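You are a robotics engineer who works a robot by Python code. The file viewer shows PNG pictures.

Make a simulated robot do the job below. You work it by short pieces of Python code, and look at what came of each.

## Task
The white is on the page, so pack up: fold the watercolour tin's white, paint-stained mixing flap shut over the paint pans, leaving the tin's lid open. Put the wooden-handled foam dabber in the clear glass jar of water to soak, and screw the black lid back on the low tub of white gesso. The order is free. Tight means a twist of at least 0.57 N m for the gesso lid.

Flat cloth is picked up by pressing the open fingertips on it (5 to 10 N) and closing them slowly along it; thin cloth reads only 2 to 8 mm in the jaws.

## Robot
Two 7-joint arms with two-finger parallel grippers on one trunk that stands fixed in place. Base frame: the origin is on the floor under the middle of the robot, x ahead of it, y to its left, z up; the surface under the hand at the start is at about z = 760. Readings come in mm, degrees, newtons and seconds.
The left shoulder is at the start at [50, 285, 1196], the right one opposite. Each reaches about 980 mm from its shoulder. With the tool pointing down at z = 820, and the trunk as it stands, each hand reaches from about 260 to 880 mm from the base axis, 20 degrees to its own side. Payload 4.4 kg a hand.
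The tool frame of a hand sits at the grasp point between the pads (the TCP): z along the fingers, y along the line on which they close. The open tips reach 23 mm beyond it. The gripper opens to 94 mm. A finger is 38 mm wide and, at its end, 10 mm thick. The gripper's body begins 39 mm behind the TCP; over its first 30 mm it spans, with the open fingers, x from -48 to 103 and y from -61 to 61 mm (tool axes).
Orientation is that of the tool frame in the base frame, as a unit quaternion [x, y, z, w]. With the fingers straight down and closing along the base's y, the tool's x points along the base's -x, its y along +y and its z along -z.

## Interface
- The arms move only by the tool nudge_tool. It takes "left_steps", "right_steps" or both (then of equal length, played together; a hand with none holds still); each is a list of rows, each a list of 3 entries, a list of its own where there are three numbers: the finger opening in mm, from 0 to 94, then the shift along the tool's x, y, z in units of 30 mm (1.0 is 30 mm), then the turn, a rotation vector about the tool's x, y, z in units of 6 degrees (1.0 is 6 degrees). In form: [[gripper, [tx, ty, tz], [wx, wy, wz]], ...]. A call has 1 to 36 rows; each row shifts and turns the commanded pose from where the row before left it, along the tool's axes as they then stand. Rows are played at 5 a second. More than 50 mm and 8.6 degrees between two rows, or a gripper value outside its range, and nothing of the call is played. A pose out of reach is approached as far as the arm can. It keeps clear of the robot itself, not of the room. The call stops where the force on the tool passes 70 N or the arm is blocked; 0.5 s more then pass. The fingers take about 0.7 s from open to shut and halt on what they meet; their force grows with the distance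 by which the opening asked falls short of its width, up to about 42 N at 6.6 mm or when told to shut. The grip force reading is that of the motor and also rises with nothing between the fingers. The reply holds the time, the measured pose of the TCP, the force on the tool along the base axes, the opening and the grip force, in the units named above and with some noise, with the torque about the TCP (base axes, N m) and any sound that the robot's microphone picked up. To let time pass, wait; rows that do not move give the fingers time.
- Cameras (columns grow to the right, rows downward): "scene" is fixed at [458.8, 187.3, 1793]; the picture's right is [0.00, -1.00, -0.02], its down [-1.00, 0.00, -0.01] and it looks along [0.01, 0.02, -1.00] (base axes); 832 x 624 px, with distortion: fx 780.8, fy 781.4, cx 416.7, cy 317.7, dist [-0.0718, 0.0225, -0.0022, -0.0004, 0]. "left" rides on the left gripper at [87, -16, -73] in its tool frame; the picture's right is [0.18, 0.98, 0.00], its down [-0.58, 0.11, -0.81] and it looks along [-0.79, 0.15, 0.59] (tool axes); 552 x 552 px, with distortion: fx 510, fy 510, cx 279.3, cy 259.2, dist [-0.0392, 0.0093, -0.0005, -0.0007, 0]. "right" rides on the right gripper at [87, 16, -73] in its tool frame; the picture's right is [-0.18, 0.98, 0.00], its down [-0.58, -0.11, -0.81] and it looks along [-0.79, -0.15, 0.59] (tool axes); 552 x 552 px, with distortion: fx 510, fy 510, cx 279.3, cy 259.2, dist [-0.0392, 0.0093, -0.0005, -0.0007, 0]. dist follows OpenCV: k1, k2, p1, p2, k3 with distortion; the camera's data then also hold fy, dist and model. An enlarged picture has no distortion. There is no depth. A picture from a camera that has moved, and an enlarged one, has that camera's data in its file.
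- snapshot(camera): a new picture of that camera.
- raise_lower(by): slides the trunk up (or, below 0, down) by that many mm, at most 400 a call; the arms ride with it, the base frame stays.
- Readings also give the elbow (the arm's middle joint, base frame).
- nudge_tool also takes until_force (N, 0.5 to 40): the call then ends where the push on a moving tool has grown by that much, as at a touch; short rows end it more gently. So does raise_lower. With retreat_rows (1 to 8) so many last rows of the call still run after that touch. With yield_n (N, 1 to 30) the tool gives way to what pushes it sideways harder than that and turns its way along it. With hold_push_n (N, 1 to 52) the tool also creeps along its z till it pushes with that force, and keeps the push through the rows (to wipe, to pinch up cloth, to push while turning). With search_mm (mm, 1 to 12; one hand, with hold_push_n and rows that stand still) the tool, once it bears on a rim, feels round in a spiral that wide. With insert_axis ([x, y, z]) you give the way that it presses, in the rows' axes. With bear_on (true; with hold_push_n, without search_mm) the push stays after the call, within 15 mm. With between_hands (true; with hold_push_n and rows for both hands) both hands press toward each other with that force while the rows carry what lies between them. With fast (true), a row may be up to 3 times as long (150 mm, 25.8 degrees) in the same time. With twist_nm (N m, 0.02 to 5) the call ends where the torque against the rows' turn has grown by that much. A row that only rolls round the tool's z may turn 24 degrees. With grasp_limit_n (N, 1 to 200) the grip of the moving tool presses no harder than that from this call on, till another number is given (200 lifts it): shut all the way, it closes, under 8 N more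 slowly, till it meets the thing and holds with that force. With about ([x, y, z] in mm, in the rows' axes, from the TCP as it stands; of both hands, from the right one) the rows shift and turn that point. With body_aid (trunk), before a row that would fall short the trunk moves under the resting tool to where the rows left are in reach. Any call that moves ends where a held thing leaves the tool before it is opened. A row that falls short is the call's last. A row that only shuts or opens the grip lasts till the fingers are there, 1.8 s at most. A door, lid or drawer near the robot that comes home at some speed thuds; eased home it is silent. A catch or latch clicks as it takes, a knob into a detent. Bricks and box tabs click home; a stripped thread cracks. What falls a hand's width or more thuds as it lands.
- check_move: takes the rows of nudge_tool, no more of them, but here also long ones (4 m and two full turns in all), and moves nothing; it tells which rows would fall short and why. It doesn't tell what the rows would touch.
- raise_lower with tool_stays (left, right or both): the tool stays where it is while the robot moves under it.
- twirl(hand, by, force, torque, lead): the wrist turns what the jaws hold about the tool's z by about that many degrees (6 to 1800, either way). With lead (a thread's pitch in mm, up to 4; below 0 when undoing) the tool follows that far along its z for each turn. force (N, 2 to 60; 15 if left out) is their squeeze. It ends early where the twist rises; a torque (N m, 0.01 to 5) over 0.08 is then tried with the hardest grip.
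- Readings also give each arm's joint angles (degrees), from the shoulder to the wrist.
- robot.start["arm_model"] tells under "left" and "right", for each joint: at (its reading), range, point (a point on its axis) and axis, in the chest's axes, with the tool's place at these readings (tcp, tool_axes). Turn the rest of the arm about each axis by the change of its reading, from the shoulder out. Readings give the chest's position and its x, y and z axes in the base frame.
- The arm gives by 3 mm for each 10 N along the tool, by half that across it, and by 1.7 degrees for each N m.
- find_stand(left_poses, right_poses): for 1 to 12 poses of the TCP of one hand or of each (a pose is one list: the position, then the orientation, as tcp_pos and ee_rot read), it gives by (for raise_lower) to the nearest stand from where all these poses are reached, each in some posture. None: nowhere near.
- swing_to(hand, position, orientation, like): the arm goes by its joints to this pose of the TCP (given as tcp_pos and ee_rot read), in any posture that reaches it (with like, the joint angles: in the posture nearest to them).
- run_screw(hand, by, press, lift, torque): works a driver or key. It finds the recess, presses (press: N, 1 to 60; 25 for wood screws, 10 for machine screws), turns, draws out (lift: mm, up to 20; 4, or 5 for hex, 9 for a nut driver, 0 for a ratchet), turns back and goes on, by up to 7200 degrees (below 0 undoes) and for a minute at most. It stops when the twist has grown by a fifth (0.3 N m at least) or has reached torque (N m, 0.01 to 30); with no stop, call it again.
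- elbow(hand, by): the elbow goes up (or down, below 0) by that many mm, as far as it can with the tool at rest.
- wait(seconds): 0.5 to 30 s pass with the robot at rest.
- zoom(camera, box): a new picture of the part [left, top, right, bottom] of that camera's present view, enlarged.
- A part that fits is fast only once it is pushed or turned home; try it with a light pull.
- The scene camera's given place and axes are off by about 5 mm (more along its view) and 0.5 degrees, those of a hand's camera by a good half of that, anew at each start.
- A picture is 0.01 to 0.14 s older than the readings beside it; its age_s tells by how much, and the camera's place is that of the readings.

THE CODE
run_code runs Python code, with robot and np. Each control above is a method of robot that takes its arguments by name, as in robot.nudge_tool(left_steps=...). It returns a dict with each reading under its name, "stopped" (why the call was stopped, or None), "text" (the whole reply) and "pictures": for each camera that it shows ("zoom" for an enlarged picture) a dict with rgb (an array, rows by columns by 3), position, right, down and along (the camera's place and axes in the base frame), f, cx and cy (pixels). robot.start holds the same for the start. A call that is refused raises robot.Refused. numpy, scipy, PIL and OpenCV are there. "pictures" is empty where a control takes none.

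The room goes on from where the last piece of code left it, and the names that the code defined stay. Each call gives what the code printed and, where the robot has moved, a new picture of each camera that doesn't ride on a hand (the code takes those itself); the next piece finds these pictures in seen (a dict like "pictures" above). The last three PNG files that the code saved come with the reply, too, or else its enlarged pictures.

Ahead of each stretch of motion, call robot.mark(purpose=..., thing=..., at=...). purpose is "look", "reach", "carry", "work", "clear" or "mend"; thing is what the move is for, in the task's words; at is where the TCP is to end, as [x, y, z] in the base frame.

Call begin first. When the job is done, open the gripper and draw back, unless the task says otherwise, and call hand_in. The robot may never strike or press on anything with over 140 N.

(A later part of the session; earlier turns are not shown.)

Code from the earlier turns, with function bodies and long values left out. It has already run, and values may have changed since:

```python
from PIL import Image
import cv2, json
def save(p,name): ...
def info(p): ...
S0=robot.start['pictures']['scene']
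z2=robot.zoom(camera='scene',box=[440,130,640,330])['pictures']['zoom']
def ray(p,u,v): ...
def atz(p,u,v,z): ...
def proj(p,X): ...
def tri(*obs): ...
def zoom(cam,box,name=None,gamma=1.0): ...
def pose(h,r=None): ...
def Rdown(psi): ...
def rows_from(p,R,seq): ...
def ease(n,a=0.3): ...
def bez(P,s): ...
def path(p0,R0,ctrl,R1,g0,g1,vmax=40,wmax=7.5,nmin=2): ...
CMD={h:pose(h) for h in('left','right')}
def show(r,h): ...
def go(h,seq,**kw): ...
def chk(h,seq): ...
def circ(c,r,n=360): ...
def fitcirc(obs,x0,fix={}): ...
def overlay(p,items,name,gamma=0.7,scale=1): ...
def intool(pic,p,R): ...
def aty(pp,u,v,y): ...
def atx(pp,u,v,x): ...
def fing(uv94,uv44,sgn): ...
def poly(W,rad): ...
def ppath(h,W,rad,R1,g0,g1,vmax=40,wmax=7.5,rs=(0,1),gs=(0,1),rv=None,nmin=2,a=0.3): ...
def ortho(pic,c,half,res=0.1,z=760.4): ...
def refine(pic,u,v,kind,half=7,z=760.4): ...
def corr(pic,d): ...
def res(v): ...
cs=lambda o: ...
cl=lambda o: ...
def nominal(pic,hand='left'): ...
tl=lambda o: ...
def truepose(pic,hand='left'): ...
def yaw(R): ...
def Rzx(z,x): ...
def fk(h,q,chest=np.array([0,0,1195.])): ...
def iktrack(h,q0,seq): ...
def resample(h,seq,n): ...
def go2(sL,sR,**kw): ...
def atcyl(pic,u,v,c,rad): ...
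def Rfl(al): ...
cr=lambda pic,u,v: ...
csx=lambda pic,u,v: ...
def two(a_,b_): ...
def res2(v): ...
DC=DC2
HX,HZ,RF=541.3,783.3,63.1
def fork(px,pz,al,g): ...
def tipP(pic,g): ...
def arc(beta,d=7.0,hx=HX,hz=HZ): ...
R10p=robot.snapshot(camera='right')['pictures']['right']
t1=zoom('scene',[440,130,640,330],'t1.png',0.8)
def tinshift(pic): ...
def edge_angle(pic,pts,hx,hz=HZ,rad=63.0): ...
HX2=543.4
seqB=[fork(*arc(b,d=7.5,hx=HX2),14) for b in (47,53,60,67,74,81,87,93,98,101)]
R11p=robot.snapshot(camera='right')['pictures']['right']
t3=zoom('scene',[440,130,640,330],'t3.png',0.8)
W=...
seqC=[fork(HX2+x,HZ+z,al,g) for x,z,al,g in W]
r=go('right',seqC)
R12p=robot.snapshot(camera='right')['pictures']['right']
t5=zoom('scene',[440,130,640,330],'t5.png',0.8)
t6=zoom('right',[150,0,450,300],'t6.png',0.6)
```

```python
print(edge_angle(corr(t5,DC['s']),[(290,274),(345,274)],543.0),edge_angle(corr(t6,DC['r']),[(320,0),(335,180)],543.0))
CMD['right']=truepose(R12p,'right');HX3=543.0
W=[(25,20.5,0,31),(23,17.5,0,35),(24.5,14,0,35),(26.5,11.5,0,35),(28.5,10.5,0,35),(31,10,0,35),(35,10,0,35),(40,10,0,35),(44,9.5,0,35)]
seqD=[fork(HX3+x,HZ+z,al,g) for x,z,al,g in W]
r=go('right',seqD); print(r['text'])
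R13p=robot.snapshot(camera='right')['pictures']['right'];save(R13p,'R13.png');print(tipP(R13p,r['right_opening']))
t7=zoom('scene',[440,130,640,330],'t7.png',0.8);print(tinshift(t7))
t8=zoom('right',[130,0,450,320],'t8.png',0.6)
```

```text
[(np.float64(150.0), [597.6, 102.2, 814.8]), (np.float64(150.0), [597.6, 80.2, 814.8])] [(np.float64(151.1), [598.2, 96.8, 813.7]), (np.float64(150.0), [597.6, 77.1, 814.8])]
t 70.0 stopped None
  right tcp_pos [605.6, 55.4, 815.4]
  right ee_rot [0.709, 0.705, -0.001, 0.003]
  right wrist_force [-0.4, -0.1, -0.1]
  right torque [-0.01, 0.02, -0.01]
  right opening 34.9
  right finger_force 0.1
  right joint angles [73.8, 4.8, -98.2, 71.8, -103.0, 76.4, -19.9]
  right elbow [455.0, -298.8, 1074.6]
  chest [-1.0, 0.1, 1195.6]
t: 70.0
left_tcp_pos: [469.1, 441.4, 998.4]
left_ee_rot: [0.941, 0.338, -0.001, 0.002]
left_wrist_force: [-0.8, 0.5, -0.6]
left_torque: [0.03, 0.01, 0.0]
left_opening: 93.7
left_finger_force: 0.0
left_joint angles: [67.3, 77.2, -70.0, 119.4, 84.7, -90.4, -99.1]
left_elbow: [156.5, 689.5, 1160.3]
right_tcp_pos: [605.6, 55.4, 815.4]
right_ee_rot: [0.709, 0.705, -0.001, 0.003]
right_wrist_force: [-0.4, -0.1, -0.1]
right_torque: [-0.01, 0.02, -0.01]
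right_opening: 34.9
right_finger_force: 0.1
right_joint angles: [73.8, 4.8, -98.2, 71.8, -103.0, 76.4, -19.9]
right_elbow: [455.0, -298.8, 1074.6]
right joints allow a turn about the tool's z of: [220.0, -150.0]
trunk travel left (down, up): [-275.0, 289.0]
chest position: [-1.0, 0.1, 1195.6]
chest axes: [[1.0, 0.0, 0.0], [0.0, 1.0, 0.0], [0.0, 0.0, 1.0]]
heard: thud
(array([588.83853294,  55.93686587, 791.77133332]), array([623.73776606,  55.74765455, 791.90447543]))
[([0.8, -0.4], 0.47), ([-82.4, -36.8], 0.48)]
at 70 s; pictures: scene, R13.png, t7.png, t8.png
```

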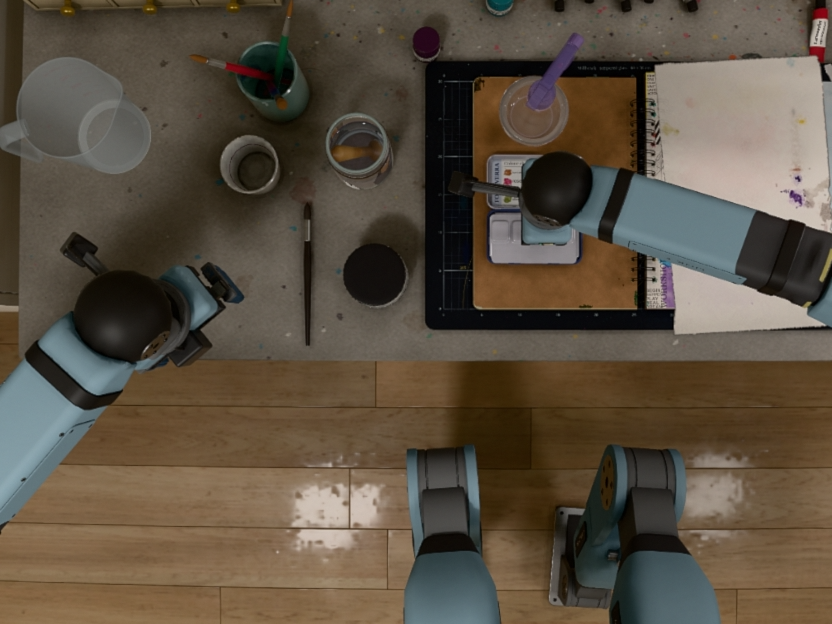

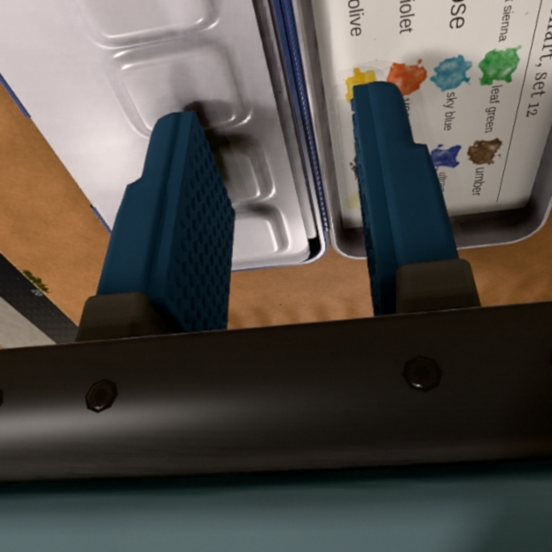

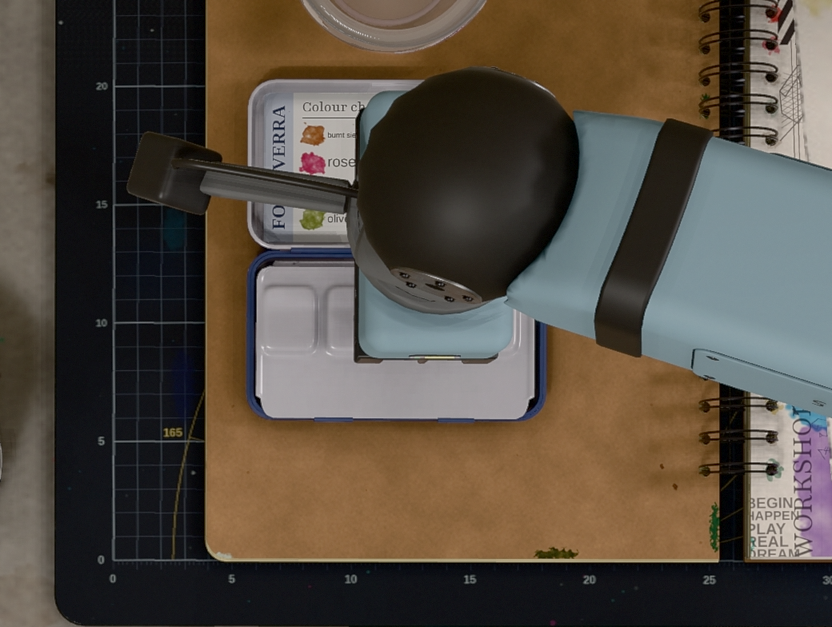

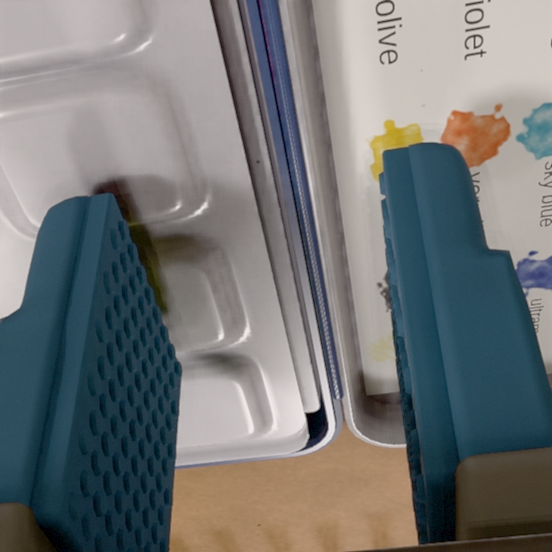

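```python
print('hinge now',atz(corr(t7,DC['s']),334,419,783.3),'was',atz(corr(z2,DC['s']),334,420,783.3))
ex=atz(corr(t7,DC['s']),310,266,783.5);print('edge by scene',ex)
for uv in[(210,0),(258,215),(305,420)]: print('edge by hand',np.round(atx(corr(t8,DC['r']),*uv,ex[0]),1))
# the flap's right-hand side edge, at its known y
for uv in[(185,464),(240,458),(288,453)]: print('side',np.round(aty(corr(t8,DC['r']),*uv,-1.2),1))
t9=zoom('right',[200,170,360,300],'t9.png',0.7)
```

```text
hinge now [541.83770703  81.20617245 783.3       ] was [541.4231208   81.20573922 783.3       ]
edge by scene [605.28920136  91.22002695 783.5       ]
edge by hand [605.3  90.  778.4]
edge by hand [605.3  58.1 781.2]
edge by hand [605.3   9.5 783.8]
side [578.2  -1.2 783.4]
side [590.   -1.2 783.4]
side [600.2  -1.2 783.5]
at 70 s; pictures: t9.png
```

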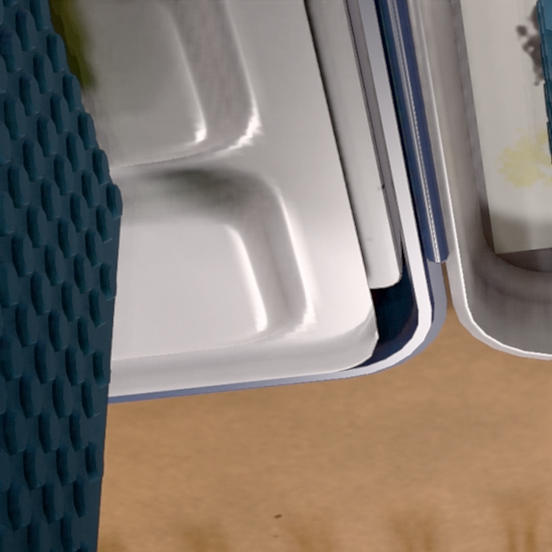

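```python
robot.mark(purpose='clear',thing='mixing flap of the watercolour tin',at=[540,-110,990])
CMD['right']=truepose(R13p,'right');p,R=CMD['right']
seq=ppath('right',[[p[0],p[1],905],[540,-110,990]],[(55,80)],Rdown(100),35,94,vmax=36,rs=(0.2,1),gs=(0.25,0.8))
r=go('right',seq); print([l for l in r['text'].split('\n') if 'heard' in l])
u1=zoom('scene',[440,130,640,330],'u1.png',0.8);print(tinshift(u1))
u2=zoom('scene',[200,90,440,350],'u2.png',0.7)
S1=robot.snapshot(camera='scene')['pictures']['scene']
d=np.abs(np.asarray(S1['rgb']).astype(float)-np.asarray(S0['rgb']).astype(float)).max(2)
Image.fromarray(np.clip(d*3,0,255).astype(np.uint8)).save('diff.png')
```

```text
t 72.4 stopped None
  right tcp_pos [539.9, -111.3, 988.5]
  right ee_rot [0.642, 0.767, 0.0, -0.003]
  right wrist_force [0.2, 0.8, -1.1]
  right torque [-0.01, 0.0, -0.03]
  right opening 94.0
  right finger_force 0.1
  right joint angles [86.3, 32.1, -91.9, 106.6, -93.9, 87.0, -25.5]
  right elbow [414.1, -489.8, 1171.3]
  chest [0.2, -0.5, 1198.4]
[]
[([0.8, -0.8], 0.91), ([0.4, -0.4], 0.95)]
at 72 s; pictures: scene, u1.png, u2.png, diff.png
```

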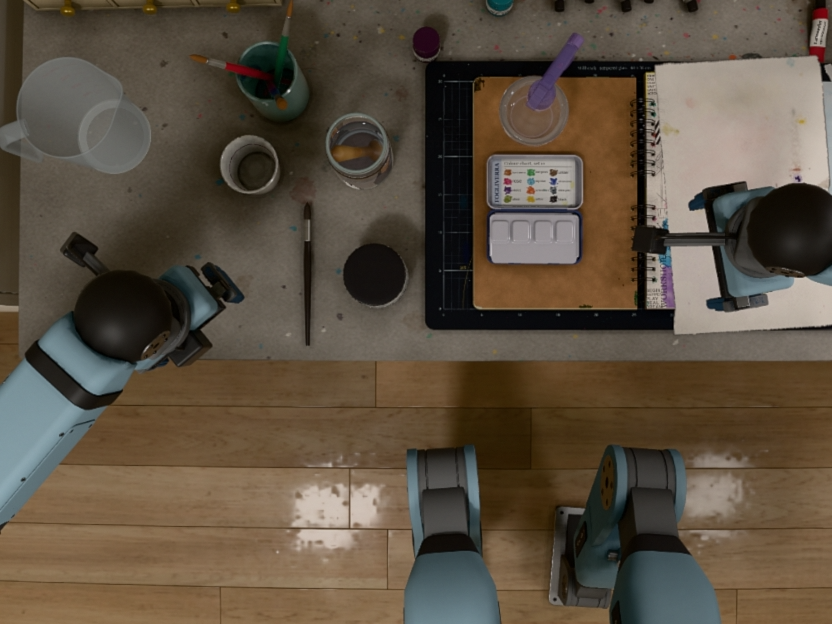

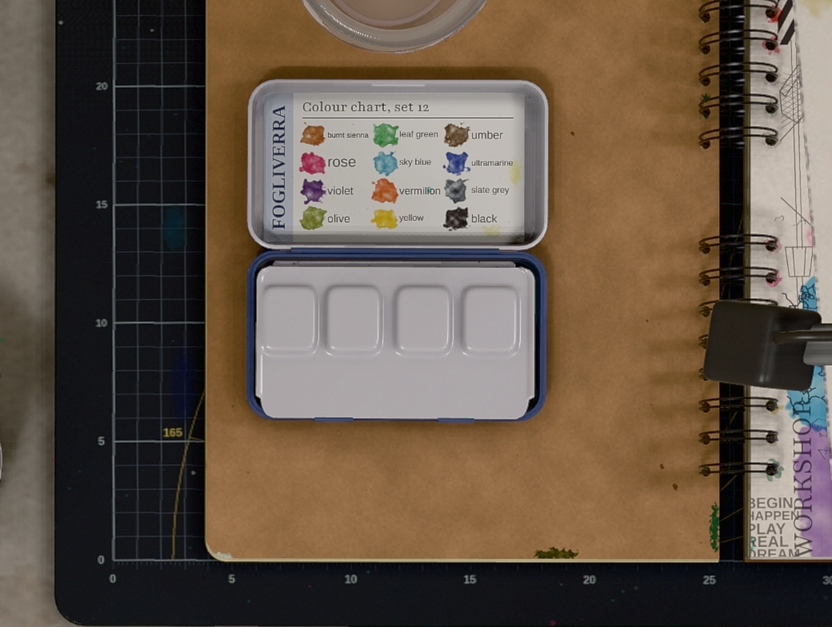

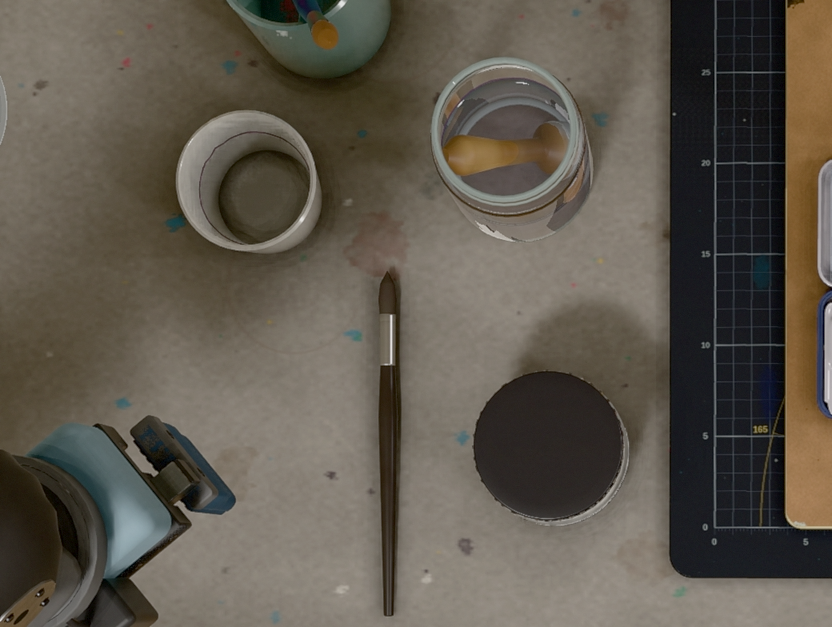

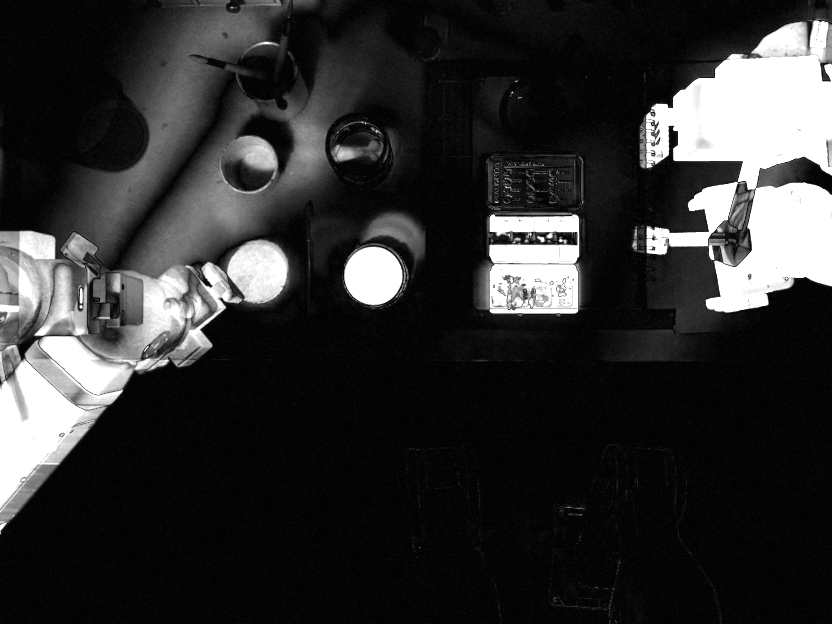

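Request:
hand_in()

```text
Handed in.
```

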